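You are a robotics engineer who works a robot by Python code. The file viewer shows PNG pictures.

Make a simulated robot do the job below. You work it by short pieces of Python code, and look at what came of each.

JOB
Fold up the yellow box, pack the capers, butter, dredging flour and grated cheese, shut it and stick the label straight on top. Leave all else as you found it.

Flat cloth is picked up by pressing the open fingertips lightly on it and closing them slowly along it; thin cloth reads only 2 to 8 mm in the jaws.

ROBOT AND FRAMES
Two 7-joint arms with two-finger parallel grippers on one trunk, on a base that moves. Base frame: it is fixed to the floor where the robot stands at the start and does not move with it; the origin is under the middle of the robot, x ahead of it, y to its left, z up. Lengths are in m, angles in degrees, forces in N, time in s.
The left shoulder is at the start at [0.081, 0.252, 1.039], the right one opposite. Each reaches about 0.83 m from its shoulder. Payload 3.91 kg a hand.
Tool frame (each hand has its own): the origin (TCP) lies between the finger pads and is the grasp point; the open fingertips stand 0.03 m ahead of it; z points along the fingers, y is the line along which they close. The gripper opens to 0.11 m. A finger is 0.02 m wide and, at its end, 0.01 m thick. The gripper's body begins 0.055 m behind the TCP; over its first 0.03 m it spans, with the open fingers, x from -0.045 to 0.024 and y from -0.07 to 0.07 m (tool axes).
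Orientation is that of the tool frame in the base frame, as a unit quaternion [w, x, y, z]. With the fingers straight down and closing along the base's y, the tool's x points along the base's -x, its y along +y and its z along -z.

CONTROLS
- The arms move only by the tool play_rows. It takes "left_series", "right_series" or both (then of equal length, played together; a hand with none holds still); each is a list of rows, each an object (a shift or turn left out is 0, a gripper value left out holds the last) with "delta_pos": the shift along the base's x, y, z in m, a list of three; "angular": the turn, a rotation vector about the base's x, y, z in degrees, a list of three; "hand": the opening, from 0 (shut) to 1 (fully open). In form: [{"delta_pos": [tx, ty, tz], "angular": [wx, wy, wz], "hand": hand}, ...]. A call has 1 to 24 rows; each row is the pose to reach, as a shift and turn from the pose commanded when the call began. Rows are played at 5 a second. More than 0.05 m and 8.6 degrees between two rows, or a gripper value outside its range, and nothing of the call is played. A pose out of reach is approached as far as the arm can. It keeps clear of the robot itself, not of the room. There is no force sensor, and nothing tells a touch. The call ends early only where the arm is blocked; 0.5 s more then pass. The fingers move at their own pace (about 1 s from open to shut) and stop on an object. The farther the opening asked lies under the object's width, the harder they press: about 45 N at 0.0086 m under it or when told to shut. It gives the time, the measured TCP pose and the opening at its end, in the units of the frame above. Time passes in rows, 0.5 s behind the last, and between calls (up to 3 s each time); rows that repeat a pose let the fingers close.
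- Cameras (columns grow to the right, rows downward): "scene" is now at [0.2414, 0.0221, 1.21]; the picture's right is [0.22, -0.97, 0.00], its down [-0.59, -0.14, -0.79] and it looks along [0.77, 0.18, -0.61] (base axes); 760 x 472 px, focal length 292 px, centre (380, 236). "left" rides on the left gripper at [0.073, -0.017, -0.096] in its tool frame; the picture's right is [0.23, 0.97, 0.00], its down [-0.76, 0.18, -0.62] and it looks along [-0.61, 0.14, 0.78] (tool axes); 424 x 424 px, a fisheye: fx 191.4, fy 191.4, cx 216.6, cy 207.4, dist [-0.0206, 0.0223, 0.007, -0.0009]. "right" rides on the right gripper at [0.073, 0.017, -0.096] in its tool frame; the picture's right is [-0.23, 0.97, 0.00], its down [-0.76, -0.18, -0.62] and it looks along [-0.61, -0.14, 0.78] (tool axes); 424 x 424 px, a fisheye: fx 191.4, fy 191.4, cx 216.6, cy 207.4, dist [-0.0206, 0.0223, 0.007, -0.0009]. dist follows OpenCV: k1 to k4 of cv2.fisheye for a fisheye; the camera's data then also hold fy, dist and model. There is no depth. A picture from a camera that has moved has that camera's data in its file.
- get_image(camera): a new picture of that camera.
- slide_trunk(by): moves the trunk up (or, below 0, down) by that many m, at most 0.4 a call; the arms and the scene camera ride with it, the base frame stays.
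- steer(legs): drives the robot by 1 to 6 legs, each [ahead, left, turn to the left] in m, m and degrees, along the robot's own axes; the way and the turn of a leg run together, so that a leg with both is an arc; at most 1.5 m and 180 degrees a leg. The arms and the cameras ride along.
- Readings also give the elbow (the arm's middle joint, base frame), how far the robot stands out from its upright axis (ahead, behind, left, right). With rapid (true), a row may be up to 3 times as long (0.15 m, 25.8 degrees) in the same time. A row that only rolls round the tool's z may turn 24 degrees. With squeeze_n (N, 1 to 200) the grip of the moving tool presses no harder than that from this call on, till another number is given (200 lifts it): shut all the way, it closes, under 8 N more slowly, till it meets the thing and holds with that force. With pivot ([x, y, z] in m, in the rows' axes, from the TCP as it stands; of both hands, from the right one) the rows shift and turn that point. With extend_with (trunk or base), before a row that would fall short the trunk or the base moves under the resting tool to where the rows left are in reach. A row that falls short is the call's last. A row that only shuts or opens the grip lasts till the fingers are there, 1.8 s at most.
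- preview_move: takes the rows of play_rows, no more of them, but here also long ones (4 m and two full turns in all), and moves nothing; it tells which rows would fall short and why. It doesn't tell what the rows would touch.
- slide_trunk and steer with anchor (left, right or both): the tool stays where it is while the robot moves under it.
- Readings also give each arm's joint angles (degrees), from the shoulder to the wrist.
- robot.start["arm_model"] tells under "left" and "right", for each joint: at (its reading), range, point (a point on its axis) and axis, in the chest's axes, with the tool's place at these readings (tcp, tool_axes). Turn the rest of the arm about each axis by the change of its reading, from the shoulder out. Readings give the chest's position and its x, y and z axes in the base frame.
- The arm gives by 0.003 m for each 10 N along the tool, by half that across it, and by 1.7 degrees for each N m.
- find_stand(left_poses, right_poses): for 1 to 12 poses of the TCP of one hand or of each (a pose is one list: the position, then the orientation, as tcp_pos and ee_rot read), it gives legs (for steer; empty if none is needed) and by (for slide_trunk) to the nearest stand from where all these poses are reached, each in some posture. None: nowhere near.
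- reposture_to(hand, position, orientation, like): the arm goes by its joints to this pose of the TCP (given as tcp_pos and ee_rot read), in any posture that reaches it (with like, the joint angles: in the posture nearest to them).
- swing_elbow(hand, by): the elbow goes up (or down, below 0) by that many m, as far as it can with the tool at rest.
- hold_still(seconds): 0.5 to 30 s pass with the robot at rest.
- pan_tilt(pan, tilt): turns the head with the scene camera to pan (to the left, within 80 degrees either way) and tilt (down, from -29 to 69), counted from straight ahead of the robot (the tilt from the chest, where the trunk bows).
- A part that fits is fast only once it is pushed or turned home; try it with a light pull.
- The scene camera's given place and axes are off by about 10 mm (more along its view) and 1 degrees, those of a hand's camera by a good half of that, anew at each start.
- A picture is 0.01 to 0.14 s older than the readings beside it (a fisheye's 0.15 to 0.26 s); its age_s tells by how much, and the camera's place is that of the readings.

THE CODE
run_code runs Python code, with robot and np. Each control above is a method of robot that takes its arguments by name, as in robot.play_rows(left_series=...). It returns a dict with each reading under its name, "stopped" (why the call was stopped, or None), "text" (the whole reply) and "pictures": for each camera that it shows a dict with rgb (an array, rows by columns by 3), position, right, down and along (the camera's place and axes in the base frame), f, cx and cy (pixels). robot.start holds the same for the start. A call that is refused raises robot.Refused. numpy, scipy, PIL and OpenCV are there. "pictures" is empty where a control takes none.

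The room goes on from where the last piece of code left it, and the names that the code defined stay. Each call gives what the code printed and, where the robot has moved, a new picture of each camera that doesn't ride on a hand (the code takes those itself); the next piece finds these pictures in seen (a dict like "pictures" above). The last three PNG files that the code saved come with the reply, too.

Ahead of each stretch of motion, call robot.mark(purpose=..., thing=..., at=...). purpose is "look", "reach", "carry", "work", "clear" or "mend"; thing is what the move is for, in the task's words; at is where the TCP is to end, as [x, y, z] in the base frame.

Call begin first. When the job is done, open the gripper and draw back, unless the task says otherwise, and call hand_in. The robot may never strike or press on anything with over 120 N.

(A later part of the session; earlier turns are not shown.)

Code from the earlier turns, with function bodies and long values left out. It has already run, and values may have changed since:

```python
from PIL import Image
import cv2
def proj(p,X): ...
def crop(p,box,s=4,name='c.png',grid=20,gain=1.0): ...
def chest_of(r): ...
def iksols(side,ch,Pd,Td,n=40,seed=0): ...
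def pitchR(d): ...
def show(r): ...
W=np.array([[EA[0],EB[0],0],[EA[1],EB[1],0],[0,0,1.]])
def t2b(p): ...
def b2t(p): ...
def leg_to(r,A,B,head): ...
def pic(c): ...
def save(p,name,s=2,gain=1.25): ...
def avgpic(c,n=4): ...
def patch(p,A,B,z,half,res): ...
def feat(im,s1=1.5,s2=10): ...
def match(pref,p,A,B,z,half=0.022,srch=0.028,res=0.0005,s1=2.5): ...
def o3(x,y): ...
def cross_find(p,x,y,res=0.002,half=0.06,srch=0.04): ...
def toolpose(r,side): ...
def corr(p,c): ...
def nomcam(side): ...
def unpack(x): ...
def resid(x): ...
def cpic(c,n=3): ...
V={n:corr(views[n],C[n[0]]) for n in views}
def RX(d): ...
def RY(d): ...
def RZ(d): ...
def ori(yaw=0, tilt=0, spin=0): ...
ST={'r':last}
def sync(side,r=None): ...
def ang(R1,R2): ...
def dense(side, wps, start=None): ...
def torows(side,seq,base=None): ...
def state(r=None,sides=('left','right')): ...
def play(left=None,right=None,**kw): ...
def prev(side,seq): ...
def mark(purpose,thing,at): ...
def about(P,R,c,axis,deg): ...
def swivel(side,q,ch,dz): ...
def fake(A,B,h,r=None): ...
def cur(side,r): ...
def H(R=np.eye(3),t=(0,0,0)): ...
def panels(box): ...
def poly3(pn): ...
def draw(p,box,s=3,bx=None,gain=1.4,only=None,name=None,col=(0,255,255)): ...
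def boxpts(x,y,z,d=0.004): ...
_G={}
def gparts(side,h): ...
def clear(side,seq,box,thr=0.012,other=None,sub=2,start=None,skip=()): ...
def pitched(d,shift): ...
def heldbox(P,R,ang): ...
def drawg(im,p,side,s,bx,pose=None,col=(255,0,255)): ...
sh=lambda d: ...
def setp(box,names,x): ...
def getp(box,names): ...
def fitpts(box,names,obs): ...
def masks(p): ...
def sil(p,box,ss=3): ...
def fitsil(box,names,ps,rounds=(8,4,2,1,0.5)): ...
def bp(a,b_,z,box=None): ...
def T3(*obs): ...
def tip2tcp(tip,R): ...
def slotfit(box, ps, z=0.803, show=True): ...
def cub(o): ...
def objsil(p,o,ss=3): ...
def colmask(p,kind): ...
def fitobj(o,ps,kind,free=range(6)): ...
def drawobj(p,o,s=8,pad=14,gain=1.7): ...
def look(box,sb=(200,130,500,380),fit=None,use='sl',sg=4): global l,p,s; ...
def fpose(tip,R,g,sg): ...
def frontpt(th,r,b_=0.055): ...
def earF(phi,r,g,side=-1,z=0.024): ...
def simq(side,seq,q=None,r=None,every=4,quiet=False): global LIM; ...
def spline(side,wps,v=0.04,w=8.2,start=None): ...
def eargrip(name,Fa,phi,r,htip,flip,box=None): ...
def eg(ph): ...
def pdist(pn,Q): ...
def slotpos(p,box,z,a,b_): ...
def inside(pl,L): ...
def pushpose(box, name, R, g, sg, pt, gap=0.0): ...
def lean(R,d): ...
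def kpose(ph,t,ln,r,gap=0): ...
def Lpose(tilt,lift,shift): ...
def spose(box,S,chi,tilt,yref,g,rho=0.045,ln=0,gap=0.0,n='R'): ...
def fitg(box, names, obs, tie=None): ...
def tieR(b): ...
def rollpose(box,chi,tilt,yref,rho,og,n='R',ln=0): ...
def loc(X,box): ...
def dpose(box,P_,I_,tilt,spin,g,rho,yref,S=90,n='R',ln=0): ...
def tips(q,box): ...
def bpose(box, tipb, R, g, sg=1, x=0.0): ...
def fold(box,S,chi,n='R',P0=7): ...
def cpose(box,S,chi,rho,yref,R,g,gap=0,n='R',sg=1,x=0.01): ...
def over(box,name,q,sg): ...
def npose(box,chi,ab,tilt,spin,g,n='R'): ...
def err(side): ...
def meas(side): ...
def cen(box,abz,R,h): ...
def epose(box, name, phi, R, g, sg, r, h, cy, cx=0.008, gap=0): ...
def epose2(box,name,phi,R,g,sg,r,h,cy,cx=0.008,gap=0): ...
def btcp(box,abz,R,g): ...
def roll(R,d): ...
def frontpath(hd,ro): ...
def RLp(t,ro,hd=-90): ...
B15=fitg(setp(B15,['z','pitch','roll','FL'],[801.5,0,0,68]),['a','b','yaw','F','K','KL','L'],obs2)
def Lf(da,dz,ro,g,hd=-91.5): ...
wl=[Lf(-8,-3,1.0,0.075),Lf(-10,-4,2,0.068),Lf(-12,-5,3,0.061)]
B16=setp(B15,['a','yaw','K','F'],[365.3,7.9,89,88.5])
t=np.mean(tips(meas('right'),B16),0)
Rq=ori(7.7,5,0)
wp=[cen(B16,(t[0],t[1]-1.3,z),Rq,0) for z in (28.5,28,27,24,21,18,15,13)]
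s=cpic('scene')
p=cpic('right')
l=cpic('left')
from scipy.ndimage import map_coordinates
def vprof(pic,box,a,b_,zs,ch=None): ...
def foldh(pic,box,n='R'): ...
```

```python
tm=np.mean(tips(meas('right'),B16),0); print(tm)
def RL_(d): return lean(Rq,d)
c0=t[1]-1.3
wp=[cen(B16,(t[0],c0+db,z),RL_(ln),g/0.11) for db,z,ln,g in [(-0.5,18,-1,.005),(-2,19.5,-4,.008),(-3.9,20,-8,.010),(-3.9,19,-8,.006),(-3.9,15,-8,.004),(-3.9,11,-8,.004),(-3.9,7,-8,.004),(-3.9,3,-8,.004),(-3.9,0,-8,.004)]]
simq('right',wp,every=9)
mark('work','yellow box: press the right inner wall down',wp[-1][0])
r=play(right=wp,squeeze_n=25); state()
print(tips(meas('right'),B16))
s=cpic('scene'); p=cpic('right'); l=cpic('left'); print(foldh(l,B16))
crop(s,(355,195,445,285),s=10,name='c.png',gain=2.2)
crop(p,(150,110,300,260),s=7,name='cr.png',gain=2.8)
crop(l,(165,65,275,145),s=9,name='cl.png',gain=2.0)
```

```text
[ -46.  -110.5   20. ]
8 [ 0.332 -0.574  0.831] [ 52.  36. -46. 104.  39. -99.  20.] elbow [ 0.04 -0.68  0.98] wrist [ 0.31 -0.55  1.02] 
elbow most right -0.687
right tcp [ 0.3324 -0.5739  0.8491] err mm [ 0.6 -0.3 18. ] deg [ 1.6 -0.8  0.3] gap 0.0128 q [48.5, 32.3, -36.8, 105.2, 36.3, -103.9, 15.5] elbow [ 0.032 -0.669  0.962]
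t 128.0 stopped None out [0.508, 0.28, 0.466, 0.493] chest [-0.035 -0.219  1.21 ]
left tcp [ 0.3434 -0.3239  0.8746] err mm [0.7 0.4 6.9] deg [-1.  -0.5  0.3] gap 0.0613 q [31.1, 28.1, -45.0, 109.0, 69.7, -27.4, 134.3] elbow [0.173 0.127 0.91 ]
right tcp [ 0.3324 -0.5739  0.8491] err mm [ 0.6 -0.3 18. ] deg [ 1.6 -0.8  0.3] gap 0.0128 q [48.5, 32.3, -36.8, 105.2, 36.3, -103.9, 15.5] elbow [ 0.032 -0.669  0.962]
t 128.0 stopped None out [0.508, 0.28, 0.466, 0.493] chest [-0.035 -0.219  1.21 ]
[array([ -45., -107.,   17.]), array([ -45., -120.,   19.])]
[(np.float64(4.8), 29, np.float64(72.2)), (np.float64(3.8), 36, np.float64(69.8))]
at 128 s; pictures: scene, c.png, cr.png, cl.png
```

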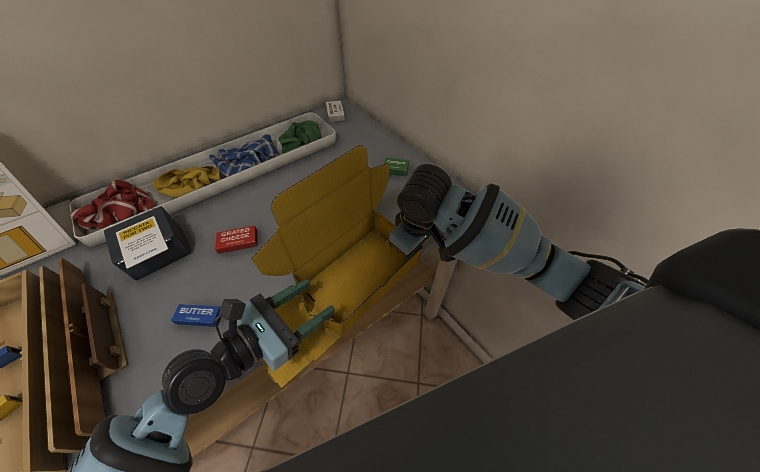

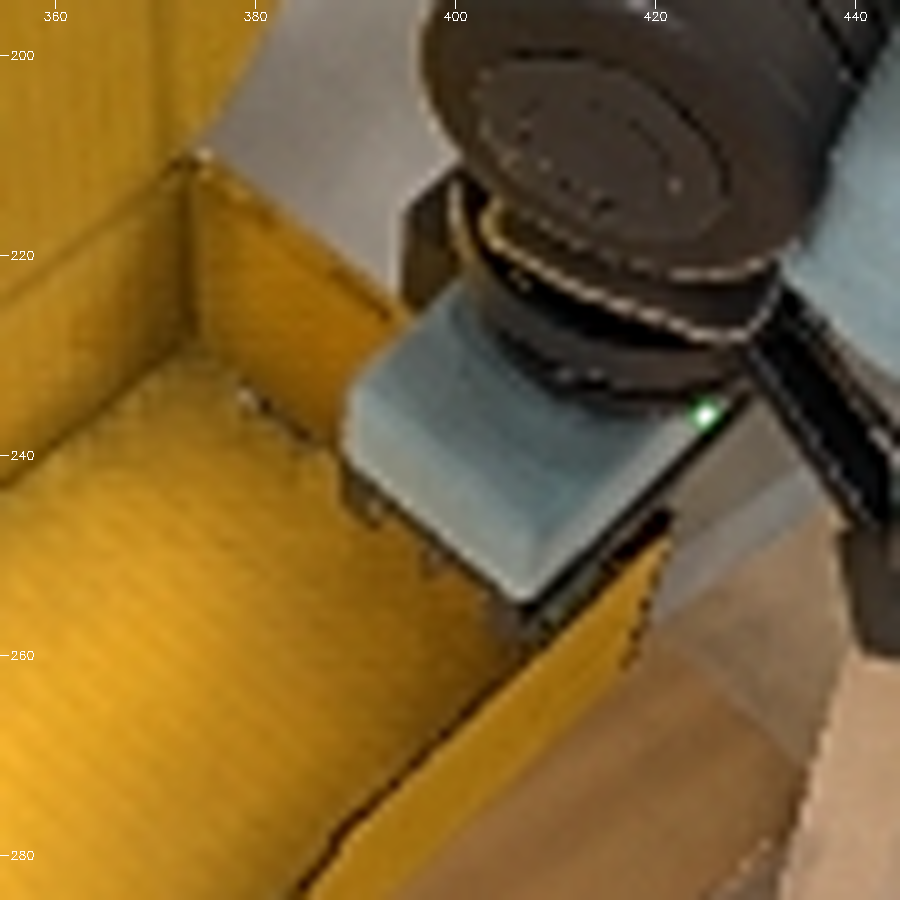

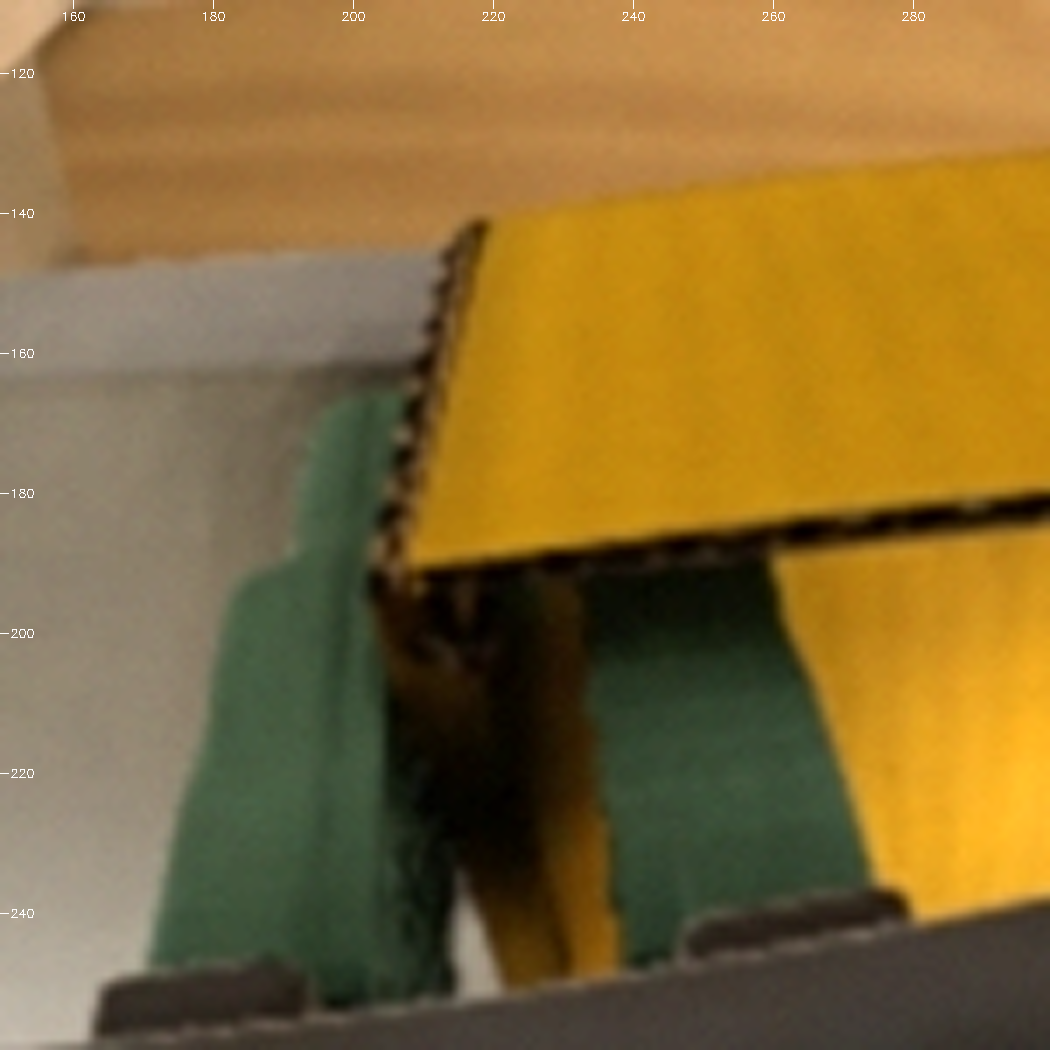

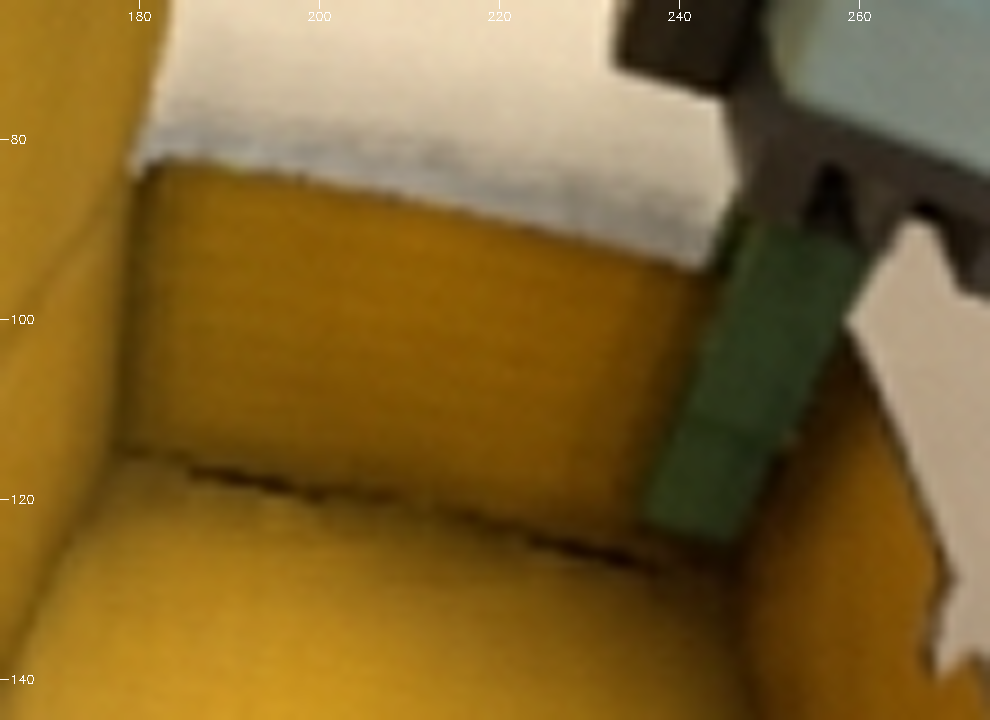

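```python
V['p3_l']=l; V['p3_r']=p; V['p3_s']=s
wp=[cen(B16,(t[0],c0+db,z),RL_(ln),g/0.11) for db,z,ln,g in [(-3.5,9,-7,.006),(-2.5,16,-6,.012),(-1,19,-4,.017),(1,20,-2,.019)]]
mark('work','yellow box: check that the right tabs hold',wp[-1][0])
r=play(right=wp,squeeze_n=25); state()
print(tips(meas('right'),B16))
s=cpic('scene'); p=cpic('right'); l=cpic('left'); print(foldh(l,B16))
crop(s,(355,195,445,285),s=10,name='c.png',gain=2.2)
crop(p,(150,110,300,260),s=7,name='cr.png',gain=2.8)
crop(l,(165,65,275,145),s=9,name='cl.png',gain=2.0)
```

```text
right tcp [ 0.3303 -0.5716  0.8512] err mm [-1.2  0.2 -0.2] deg [-0.3 -0.2  0.1] gap 0.0193 q [48.3, 32.0, -34.6, 104.5, 40.4, -104.4, 14.8] elbow [ 0.034 -0.667  0.963]
t 130.2 stopped None out [0.51, 0.28, 0.466, 0.493] chest [-0.032 -0.219  1.211]
left tcp [ 0.3451 -0.3235  0.8758] err mm [2.4 0.7 8.1] deg [-1.  -0.1  0.3] gap 0.0611 q [31.2, 28.1, -44.8, 109.3, 69.6, -27.6, 134.7] elbow [0.171 0.128 0.912]
right tcp [ 0.3303 -0.5716  0.8512] err mm [-1.2  0.2 -0.2] deg [-0.3 -0.2  0.1] gap 0.0193 q [48.3, 32.0, -34.6, 104.5, 40.4, -104.4, 14.8] elbow [ 0.034 -0.667  0.963]
t 130.2 stopped None out [0.51, 0.28, 0.466, 0.493] chest [-0.032 -0.219  1.211]
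[array([-48., -99.,  19.]), array([ -48., -119.,   20.])]
[(np.float64(2.0), 46, np.float64(73.2)), (np.float64(1.0), 39, np.float64(71.8))]
at 130 s; pictures: scene, c.png, cr.png, cl.png
```

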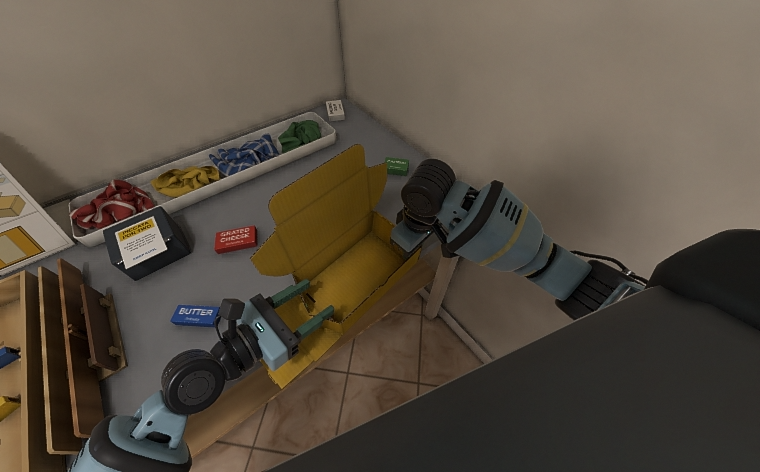

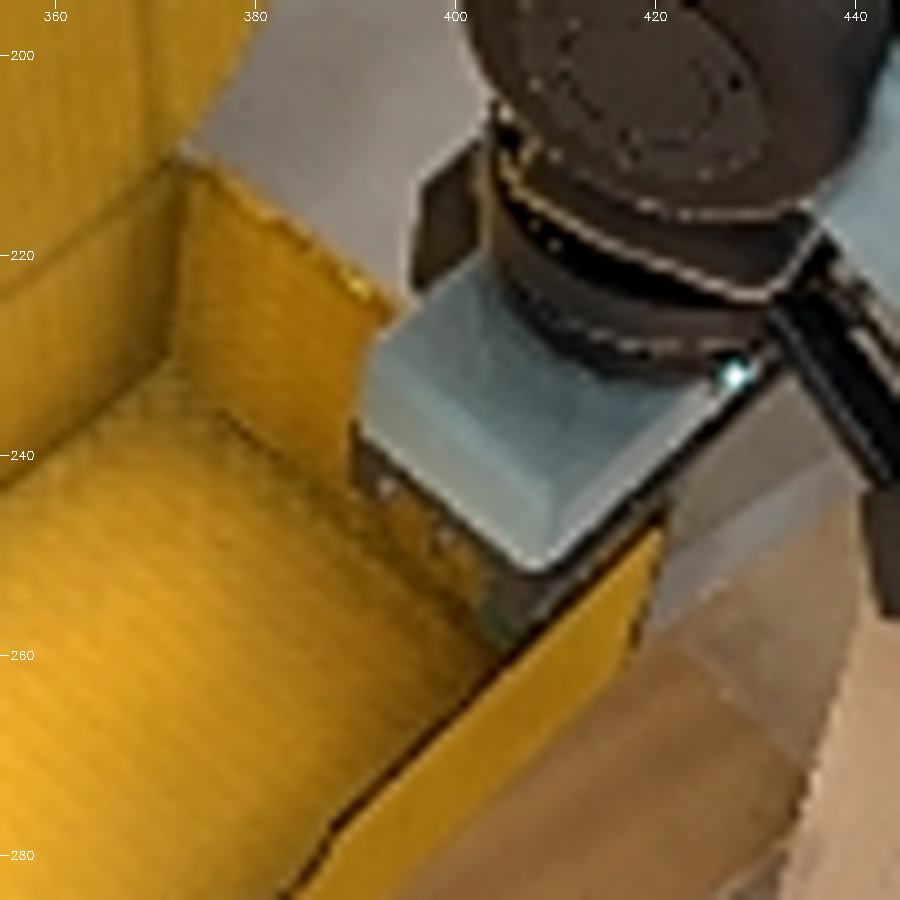

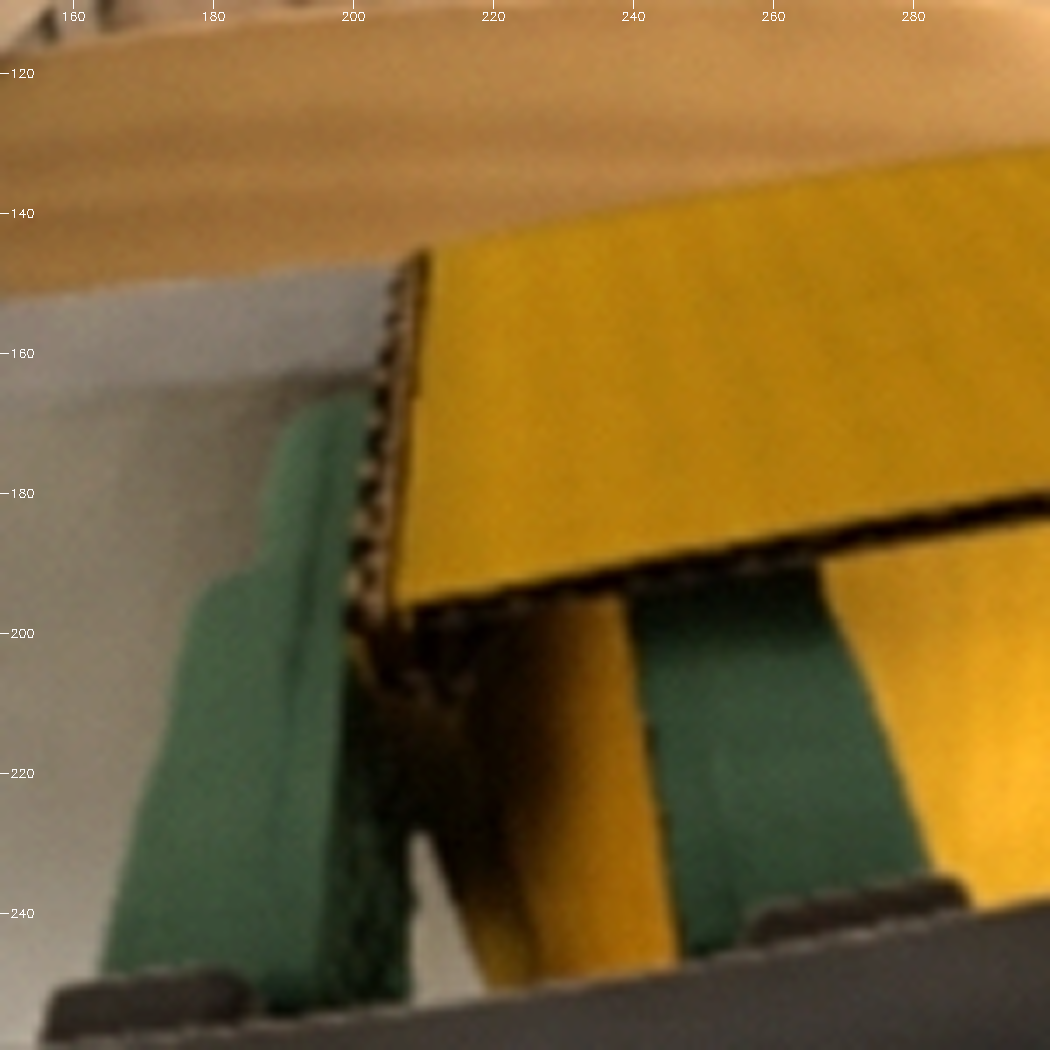

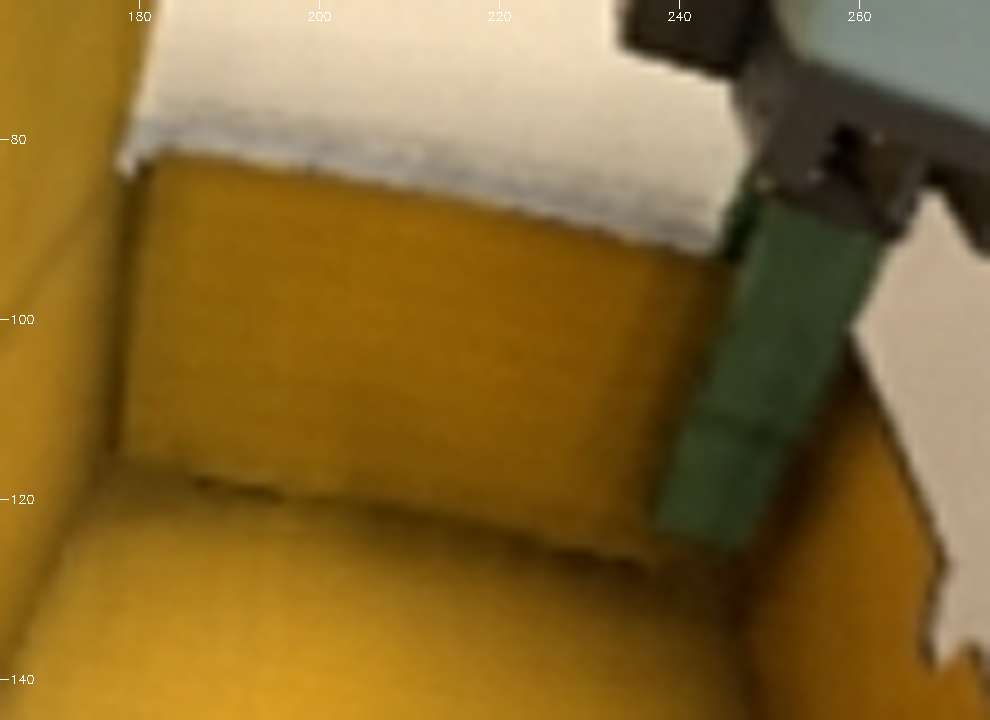

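```python
crop(s,(270,255,370,355),s=9,name='c.png',gain=1.6)
crop(s,(340,135,440,270),s=7,name='c2.png',gain=1.8)
draw(l,B16,s=2,name='cl.png',gain=1.5)
for a,b_ in ((0.0355,0.1105),): print(slotpos(s,B16,0.803,a,b_),bp(a,b_,0,B16))
```

```text
(array([ 0.389 , -0.3428,  0.803 ]), np.float32(0.7457104)) [ 0.3853 -0.3435  0.8015]
at 130 s; pictures: c.png, c2.png, cl.png
```

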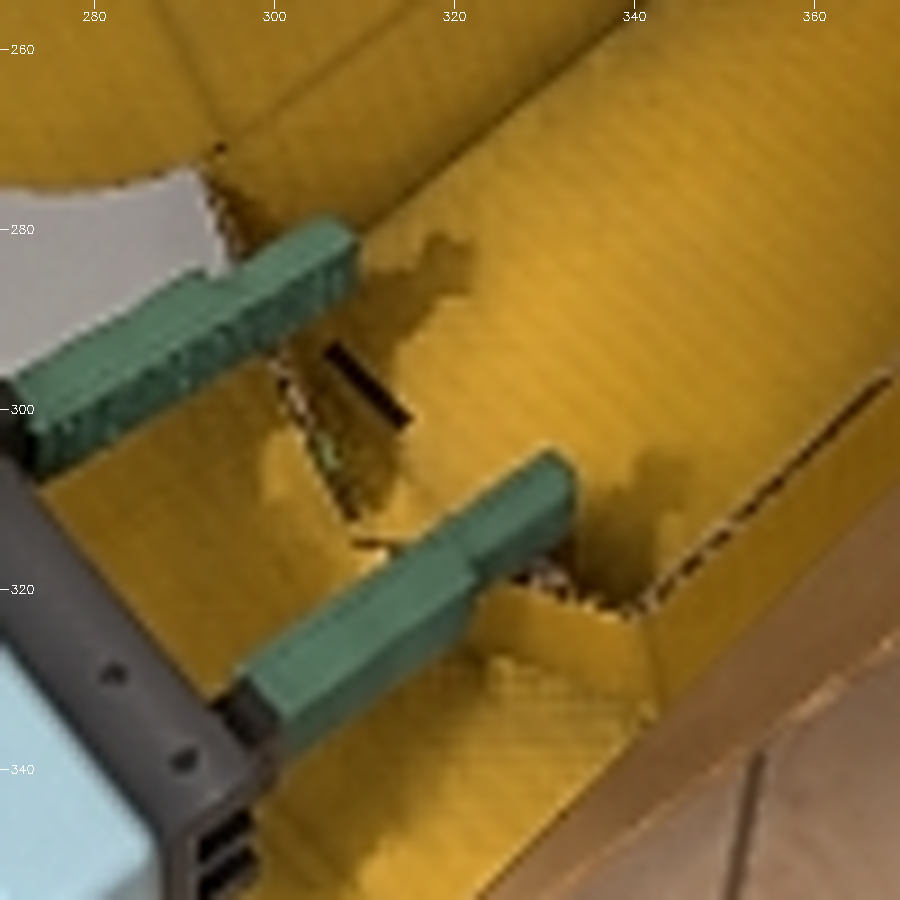

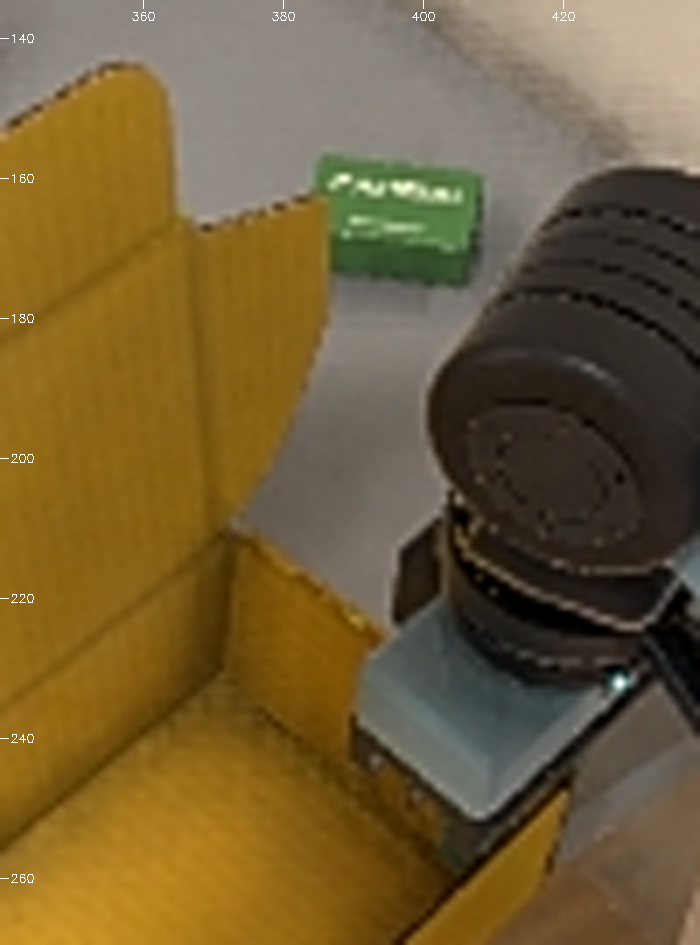

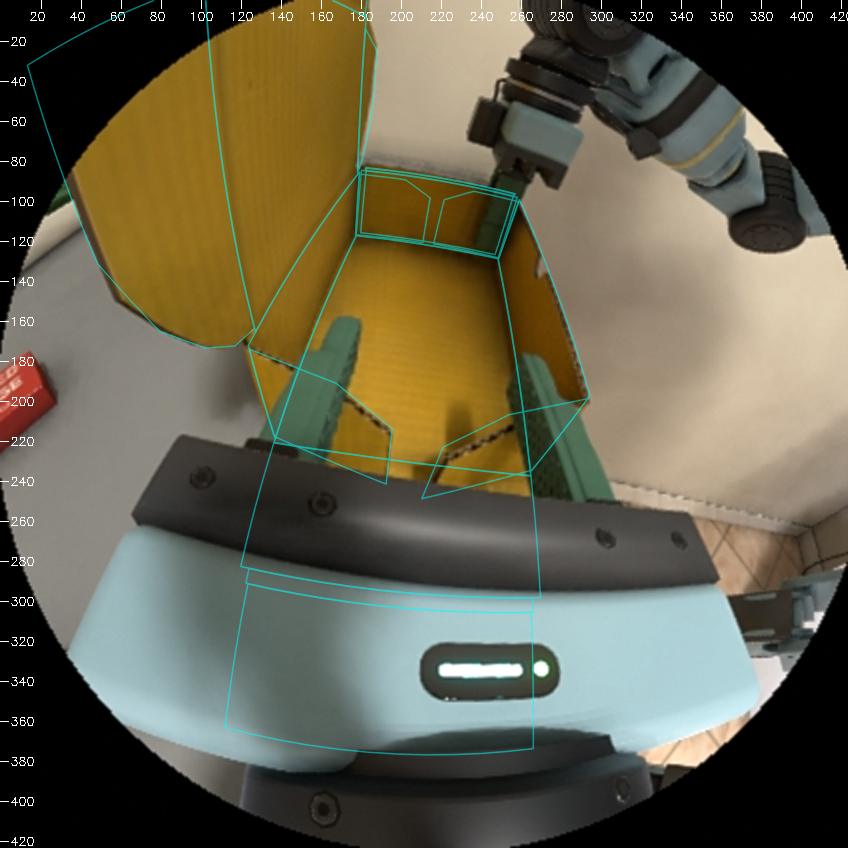

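```python
obs=[(s,'F',(0.065,-0.113,0),(340.3,322.3)),(s,'F',(0.065,0.113,0),(421,247)),(s,'F',(0,-0.113,0),(343,333)),(s,'K',(0.065,0.113,0),(292,273.7)),(s,'L',(0.131,-0.105,0),(366,166)),(s,'DR',(0.057,0.106,0),(386,162.5)),
(s,'base',(0.0355,0.1105,0.0015),(310.3,297.2)),(l,'F',(0.065,-0.113,0),(294,200)),(l,'K',(0.065,0.113,0),(122.5,171)),
(p,'base',(-0.068,-0.1155,-0.0015),(207.5,147.5)),(p,'F',(0.065,0.113,0),(206,198)),(p,'SR',(0.066,-0.068,0),(202.5,199))]
B17=fitg(B16,['a','b','yaw','F','K','L','roll','z'],obs)
B17=fitg(B16,['a','b','yaw','F','K','L'],obs)
print(tips(meas('right'),B17))
# overlay of the body's stated outline on the right hand, seen by the left camera and the scene camera
def drawbody(im,pic,side,sc,bx):
    P,T=toolpose(ST['r'],side)
    for Q in ([(.024,-.07,-.055),(.024,.07,-.055),(-.024,.07,-.055),(-.024,-.07,-.055),(.024,-.07,-.055)],[(.024,.07,-.055),(.024,.07,-.085),(-.045,.07,-.085),(-.045,.07,-.055)]):
        uv=(proj(pic,np.array(Q)@T.T+P)-np.array(bx[:2])+0.5)*sc; cv2.polylines(im,[(uv*8).astype(np.int32)],False,(255,255,0),1,cv2.LINE_AA,3)
bx=(220,10,320,130); im=crop(l,bx,s=8,name=None,gain=1.6); drawg(im,l,'right',8,bx); drawbody(im,l,'right',8,bx); Image.fromarray(im).save('cl.png')
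bx=(375,195,455,275); im=crop(s,bx,s=11,name=None,gain=1.8); drawbody(im,s,'right',11,bx); Image.fromarray(im).save('c.png')
```

```text
{'a': 367.6, 'b': -457.0, 'yaw': 8.4, 'F': 87.8, 'K': 89.7, 'L': -3.2, 'roll': -0.4, 'z': 802.0} res [-0.3 -0.5  0.2 -1.9  0.   0.4  0.4  0.3 -0.  -0.5  0.5 -0.1  0.1  0.9 -0.4 -2.4 -0.3  2.6  0.7 -5.9  0.1 -0.8 -0.4  4.8]
{'a': 367.8, 'b': -456.7, 'yaw': 8.6, 'F': 88.0, 'K': 89.7, 'L': -3.4} res [-0.2 -0.8 -0.1 -1.9 -0.   0.4  0.3  0.3 -0.1 -0.4  0.3  0.1 -0.1  1.  -0.4 -3.  -0.3  2.4  1.2 -5.9 -0.  -1.  -0.5  4. ]
[array([ -51., -100.,   19.]), array([ -52., -119.,   20.])]
at 130 s; pictures: cl.png, c.png
```

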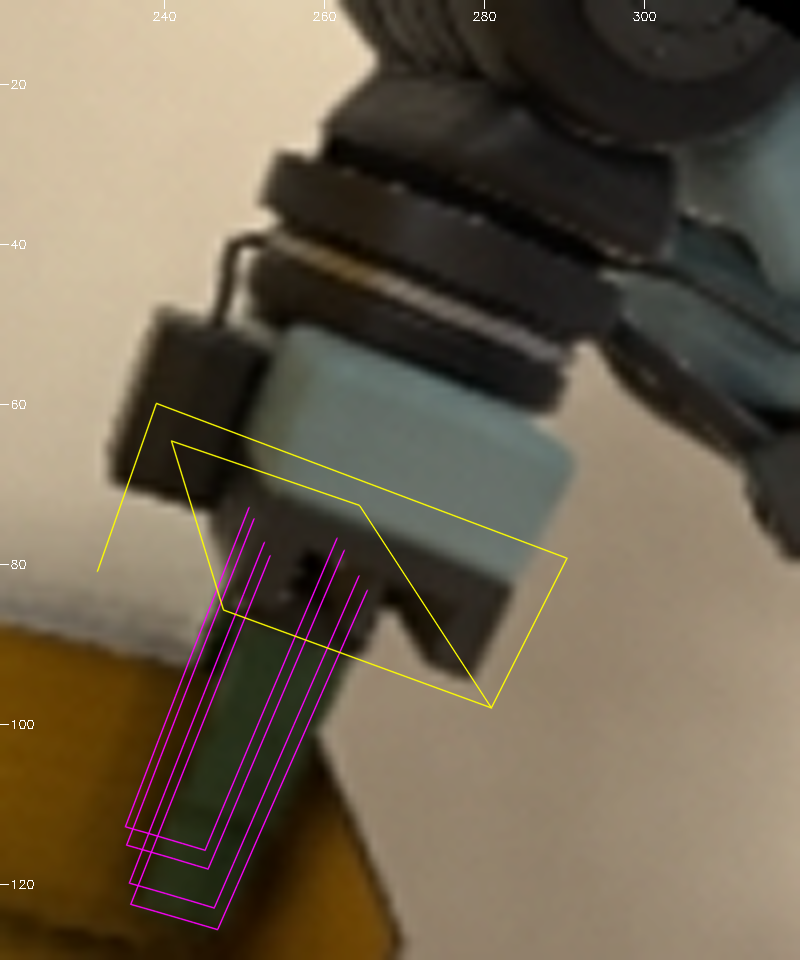

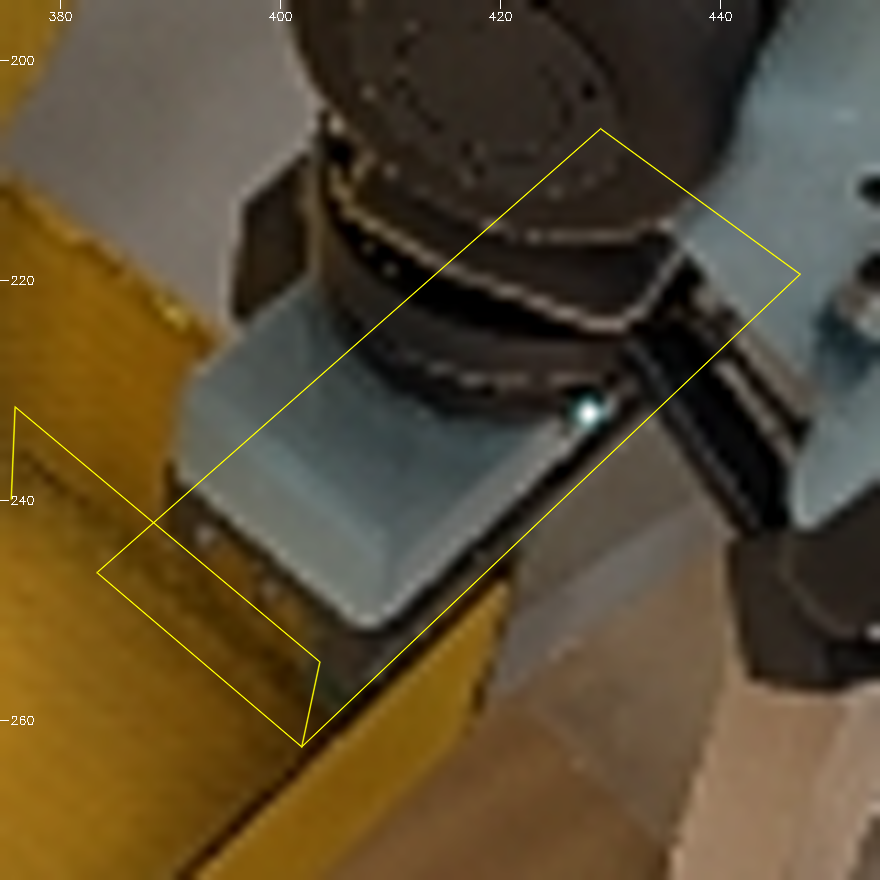

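```python
Y=B17['yaw']
def fold(box,S,chi,n='R',P0=7):
    P_=np.interp(chi,[0,60,110,135,170,180],[0,6,15,34,46,52]); return setp(box,['S'+n,'P'+n,'I'+n],[S,P_,chi-P_])
_G['right']['cam']=boxpts((.062,.098),(0,.034),(-.122,-.088),.004); _G['left']['cam']=boxpts((.062,.098),(-.034,0),(-.122,-.088),.004)
wp=[];bs=[]
for chi,a,tl,g in [(160,-50,6,.024),(150,-44,9,.031),(146,-30,16,.033),(145,-14,23,.033),(145,2,30,.033),(145,18,36,.033),(145,33,40,.033)]:
    q,b=npose(B17,chi,(a,-119.5),tl,0,g); wp.append(q); bs.append(b); print(chi,np.round(q[0],4),tips(q,b),'palm edge',np.round(loc(q[0]+q[1]@np.array([.024,0,-.055]),b)*1e3))
clear('right',wp,bs,thr=0.012,sub=1,skip=('IR','SR','PR','FR','KR')); simq('right',wp,every=3)
```

```text
160 [ 0.3313 -0.5709  0.8658] [array([-50., -95.,  34.]), array([ -50., -119.,   34.])] palm edge [ -83. -108.  116.]
150 [ 0.3352 -0.5668  0.8677] [array([-44., -89.,  37.]), array([ -44., -119.,   37.])] palm edge [ -81. -104.  117.]
146 [ 0.3453 -0.5642  0.8701] [array([-30., -86.,  40.]), array([ -30., -119.,   40.])] palm edge [ -76. -103.  115.]
145 [ 0.3577 -0.5624  0.8711] [array([-14., -87.,  42.]), array([ -14., -120.,   42.])] palm edge [ -69. -103.  111.]
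145 [ 0.3703 -0.5605  0.8703] [array([  2., -86.,  43.]), array([   2., -120.,   43.])] palm edge [ -61. -103.  104.]
145 [ 0.3835 -0.5585  0.8693] [array([ 18., -86.,  44.]), array([  18., -119.,   44.])] palm edge [ -51. -103.   98.]
145 [ 0.3967 -0.5565  0.8685] [array([ 33., -86.,  44.]), array([  33., -120.,   44.])] palm edge [ -40. -103.   94.]
0 [ 0.331 -0.571  0.866] f+:F 4 f-:F 7
1 [ 0.335 -0.567  0.868] f+:F 9 f-:F 11
2 [ 0.345 -0.564  0.87 ] [ 48.  37. -36. 110.  43. -93.  17.] elbow [ 0.02 -0.69  0.97] wrist [ 0.29 -0.57  1.05] 
5 [ 0.384 -0.558  0.869] [ 41.  37. -33. 111.  34. -71.  16.] elbow [-0.01 -0.68  0.96] wrist [ 0.27 -0.58  1.02] 
6 [ 0.397 -0.556  0.868] [ 40.  36. -32. 109.  33. -67.  15.] elbow [-0.01 -0.68  0.95] wrist [ 0.28 -0.57  1.01] 
elbow most right -0.687
at 130 s; pictures: none, as the robot has not moved
```

```python
wp=[];bs=[]
for chi,a,tl,g in [(160,-50,6,.026),(150,-45,9,.034),(146,-31,16,.037),(145,-15,23,.037),(145,1,30,.037),(145,17,36,.037),(145,33,40,.037)]:
    q,b=npose(B17,chi,(a,-119.5),tl,0,g); wp.append(q); bs.append(b); print(tips(q,b))
mark('mend','yellow box: grip the right fold deeper',wp[-1][0])
r=play(right=wp[:4]); k=3
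s=cpic('scene'); c1=s['rgb'][155:175,378:395].astype(float); print('left err',err('left'))
im=crop(s,(340,135,440,270),s=5,name=None,gain=1.6); Image.fromarray(draw(s,bs[3],s=5,bx=(340,135,440,270))).save('c0.png')
look(bs[k],sb=(220,130,480,390),sg=4)
```

```text
[array([-50., -94.,  29.]), array([ -50., -119.,   29.])]
[array([-45., -86.,  31.]), array([ -45., -120.,   31.])]
[array([-31., -82.,  34.]), array([ -31., -119.,   34.])]
[array([-15., -83.,  36.]), array([ -15., -119.,   36.])]
[array([  1., -83.,  37.]), array([   1., -120.,   37.])]
[array([ 17., -82.,  38.]), array([  17., -119.,   38.])]
[array([ 33., -82.,  38.]), array([  33., -120.,   38.])]
right tcp [ 0.357  -0.5616  0.8658] err mm [ 0.5 -1.   0.4] deg [-0.1  0.1 -0.1] gap 0.0373 q [42.2, 33.7, -29.8, 110.9, 37.3, -88.3, 13.6] elbow [ 0.004 -0.672  0.949]
t 131.5 stopped None out [0.52, 0.28, 0.466, 0.502] chest [-0.032 -0.219  1.211]
left err [1.8277 0.6118 6.9773]
at 131 s; pictures: scene, c.png, cl.png, cr.png
```

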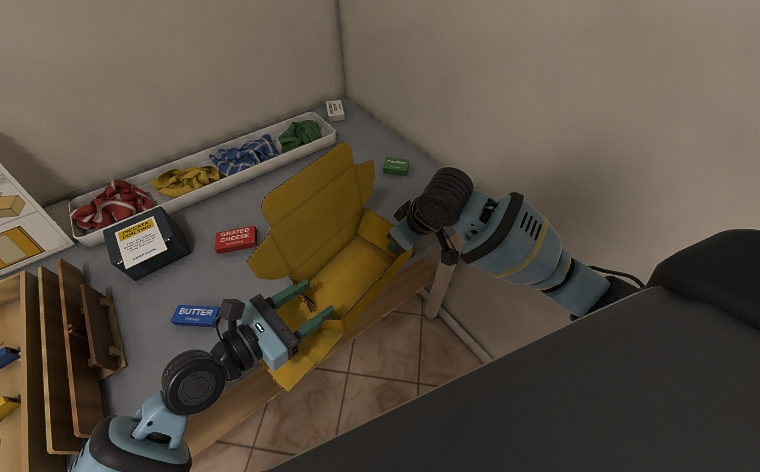

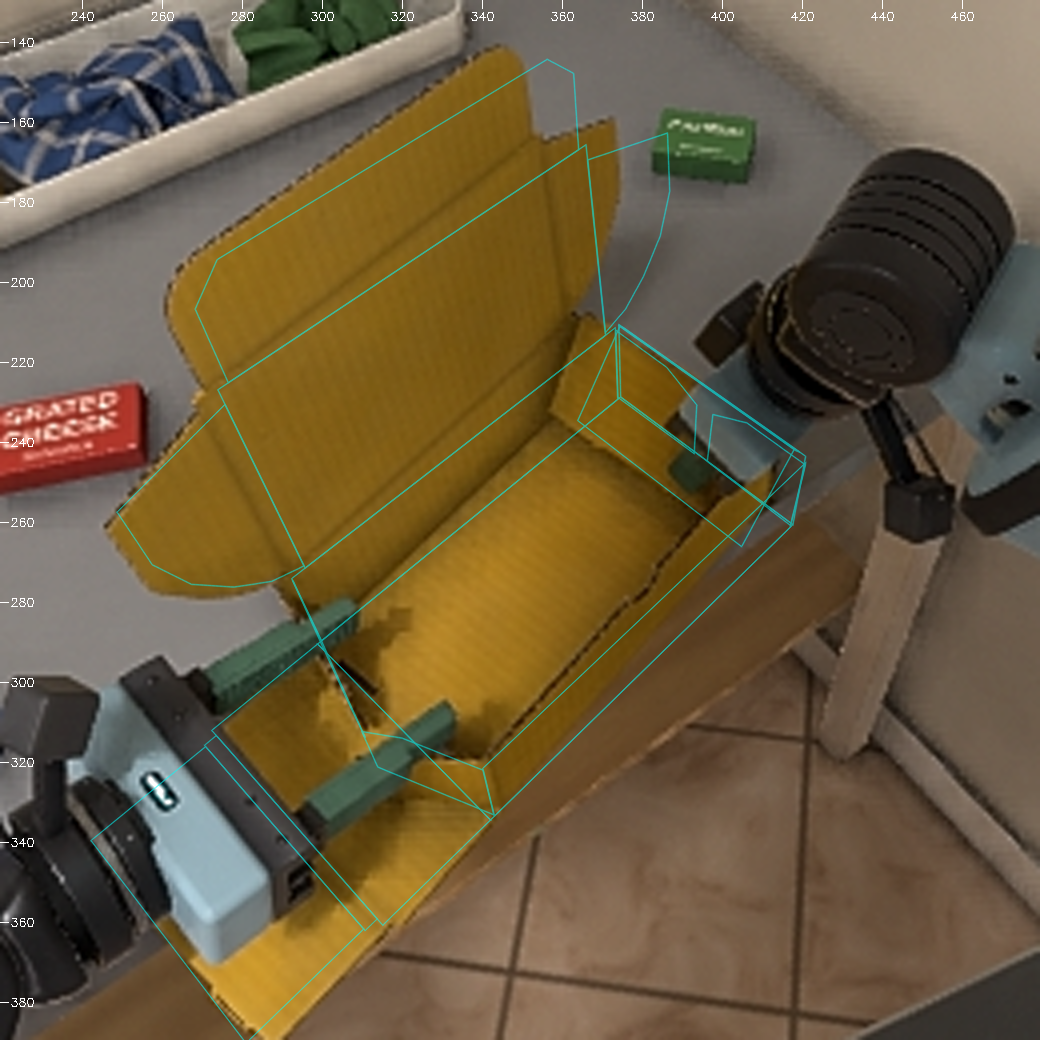

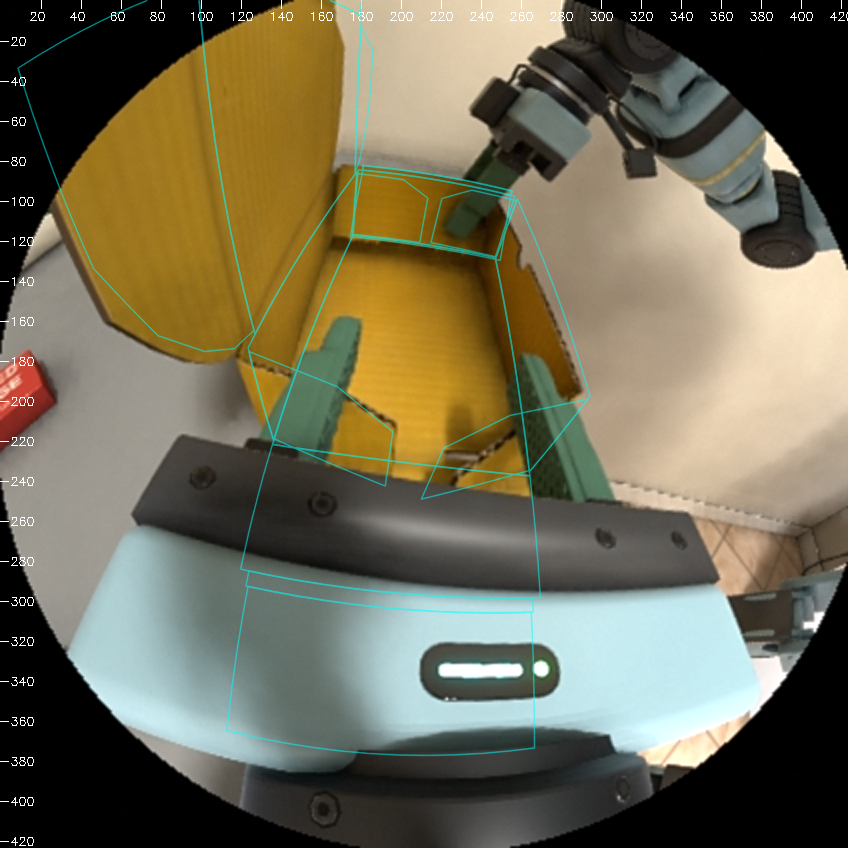

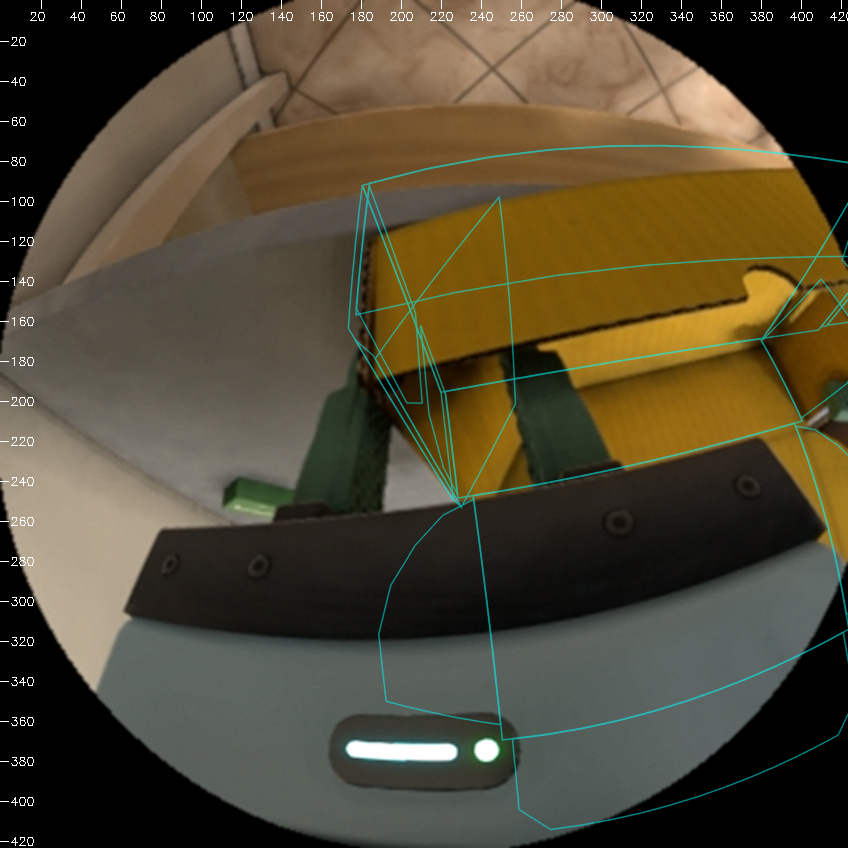

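```python
crop(s,(270,255,370,355),s=8,name='c.png',gain=1.6)
crop(s,(335,135,435,270),s=7,name='c2.png',gain=1.8)
crop(p,(160,95,300,215),s=6,name='cr.png',gain=2.2)
```

```text
at 131 s; pictures: c.png, c2.png, cr.png
```

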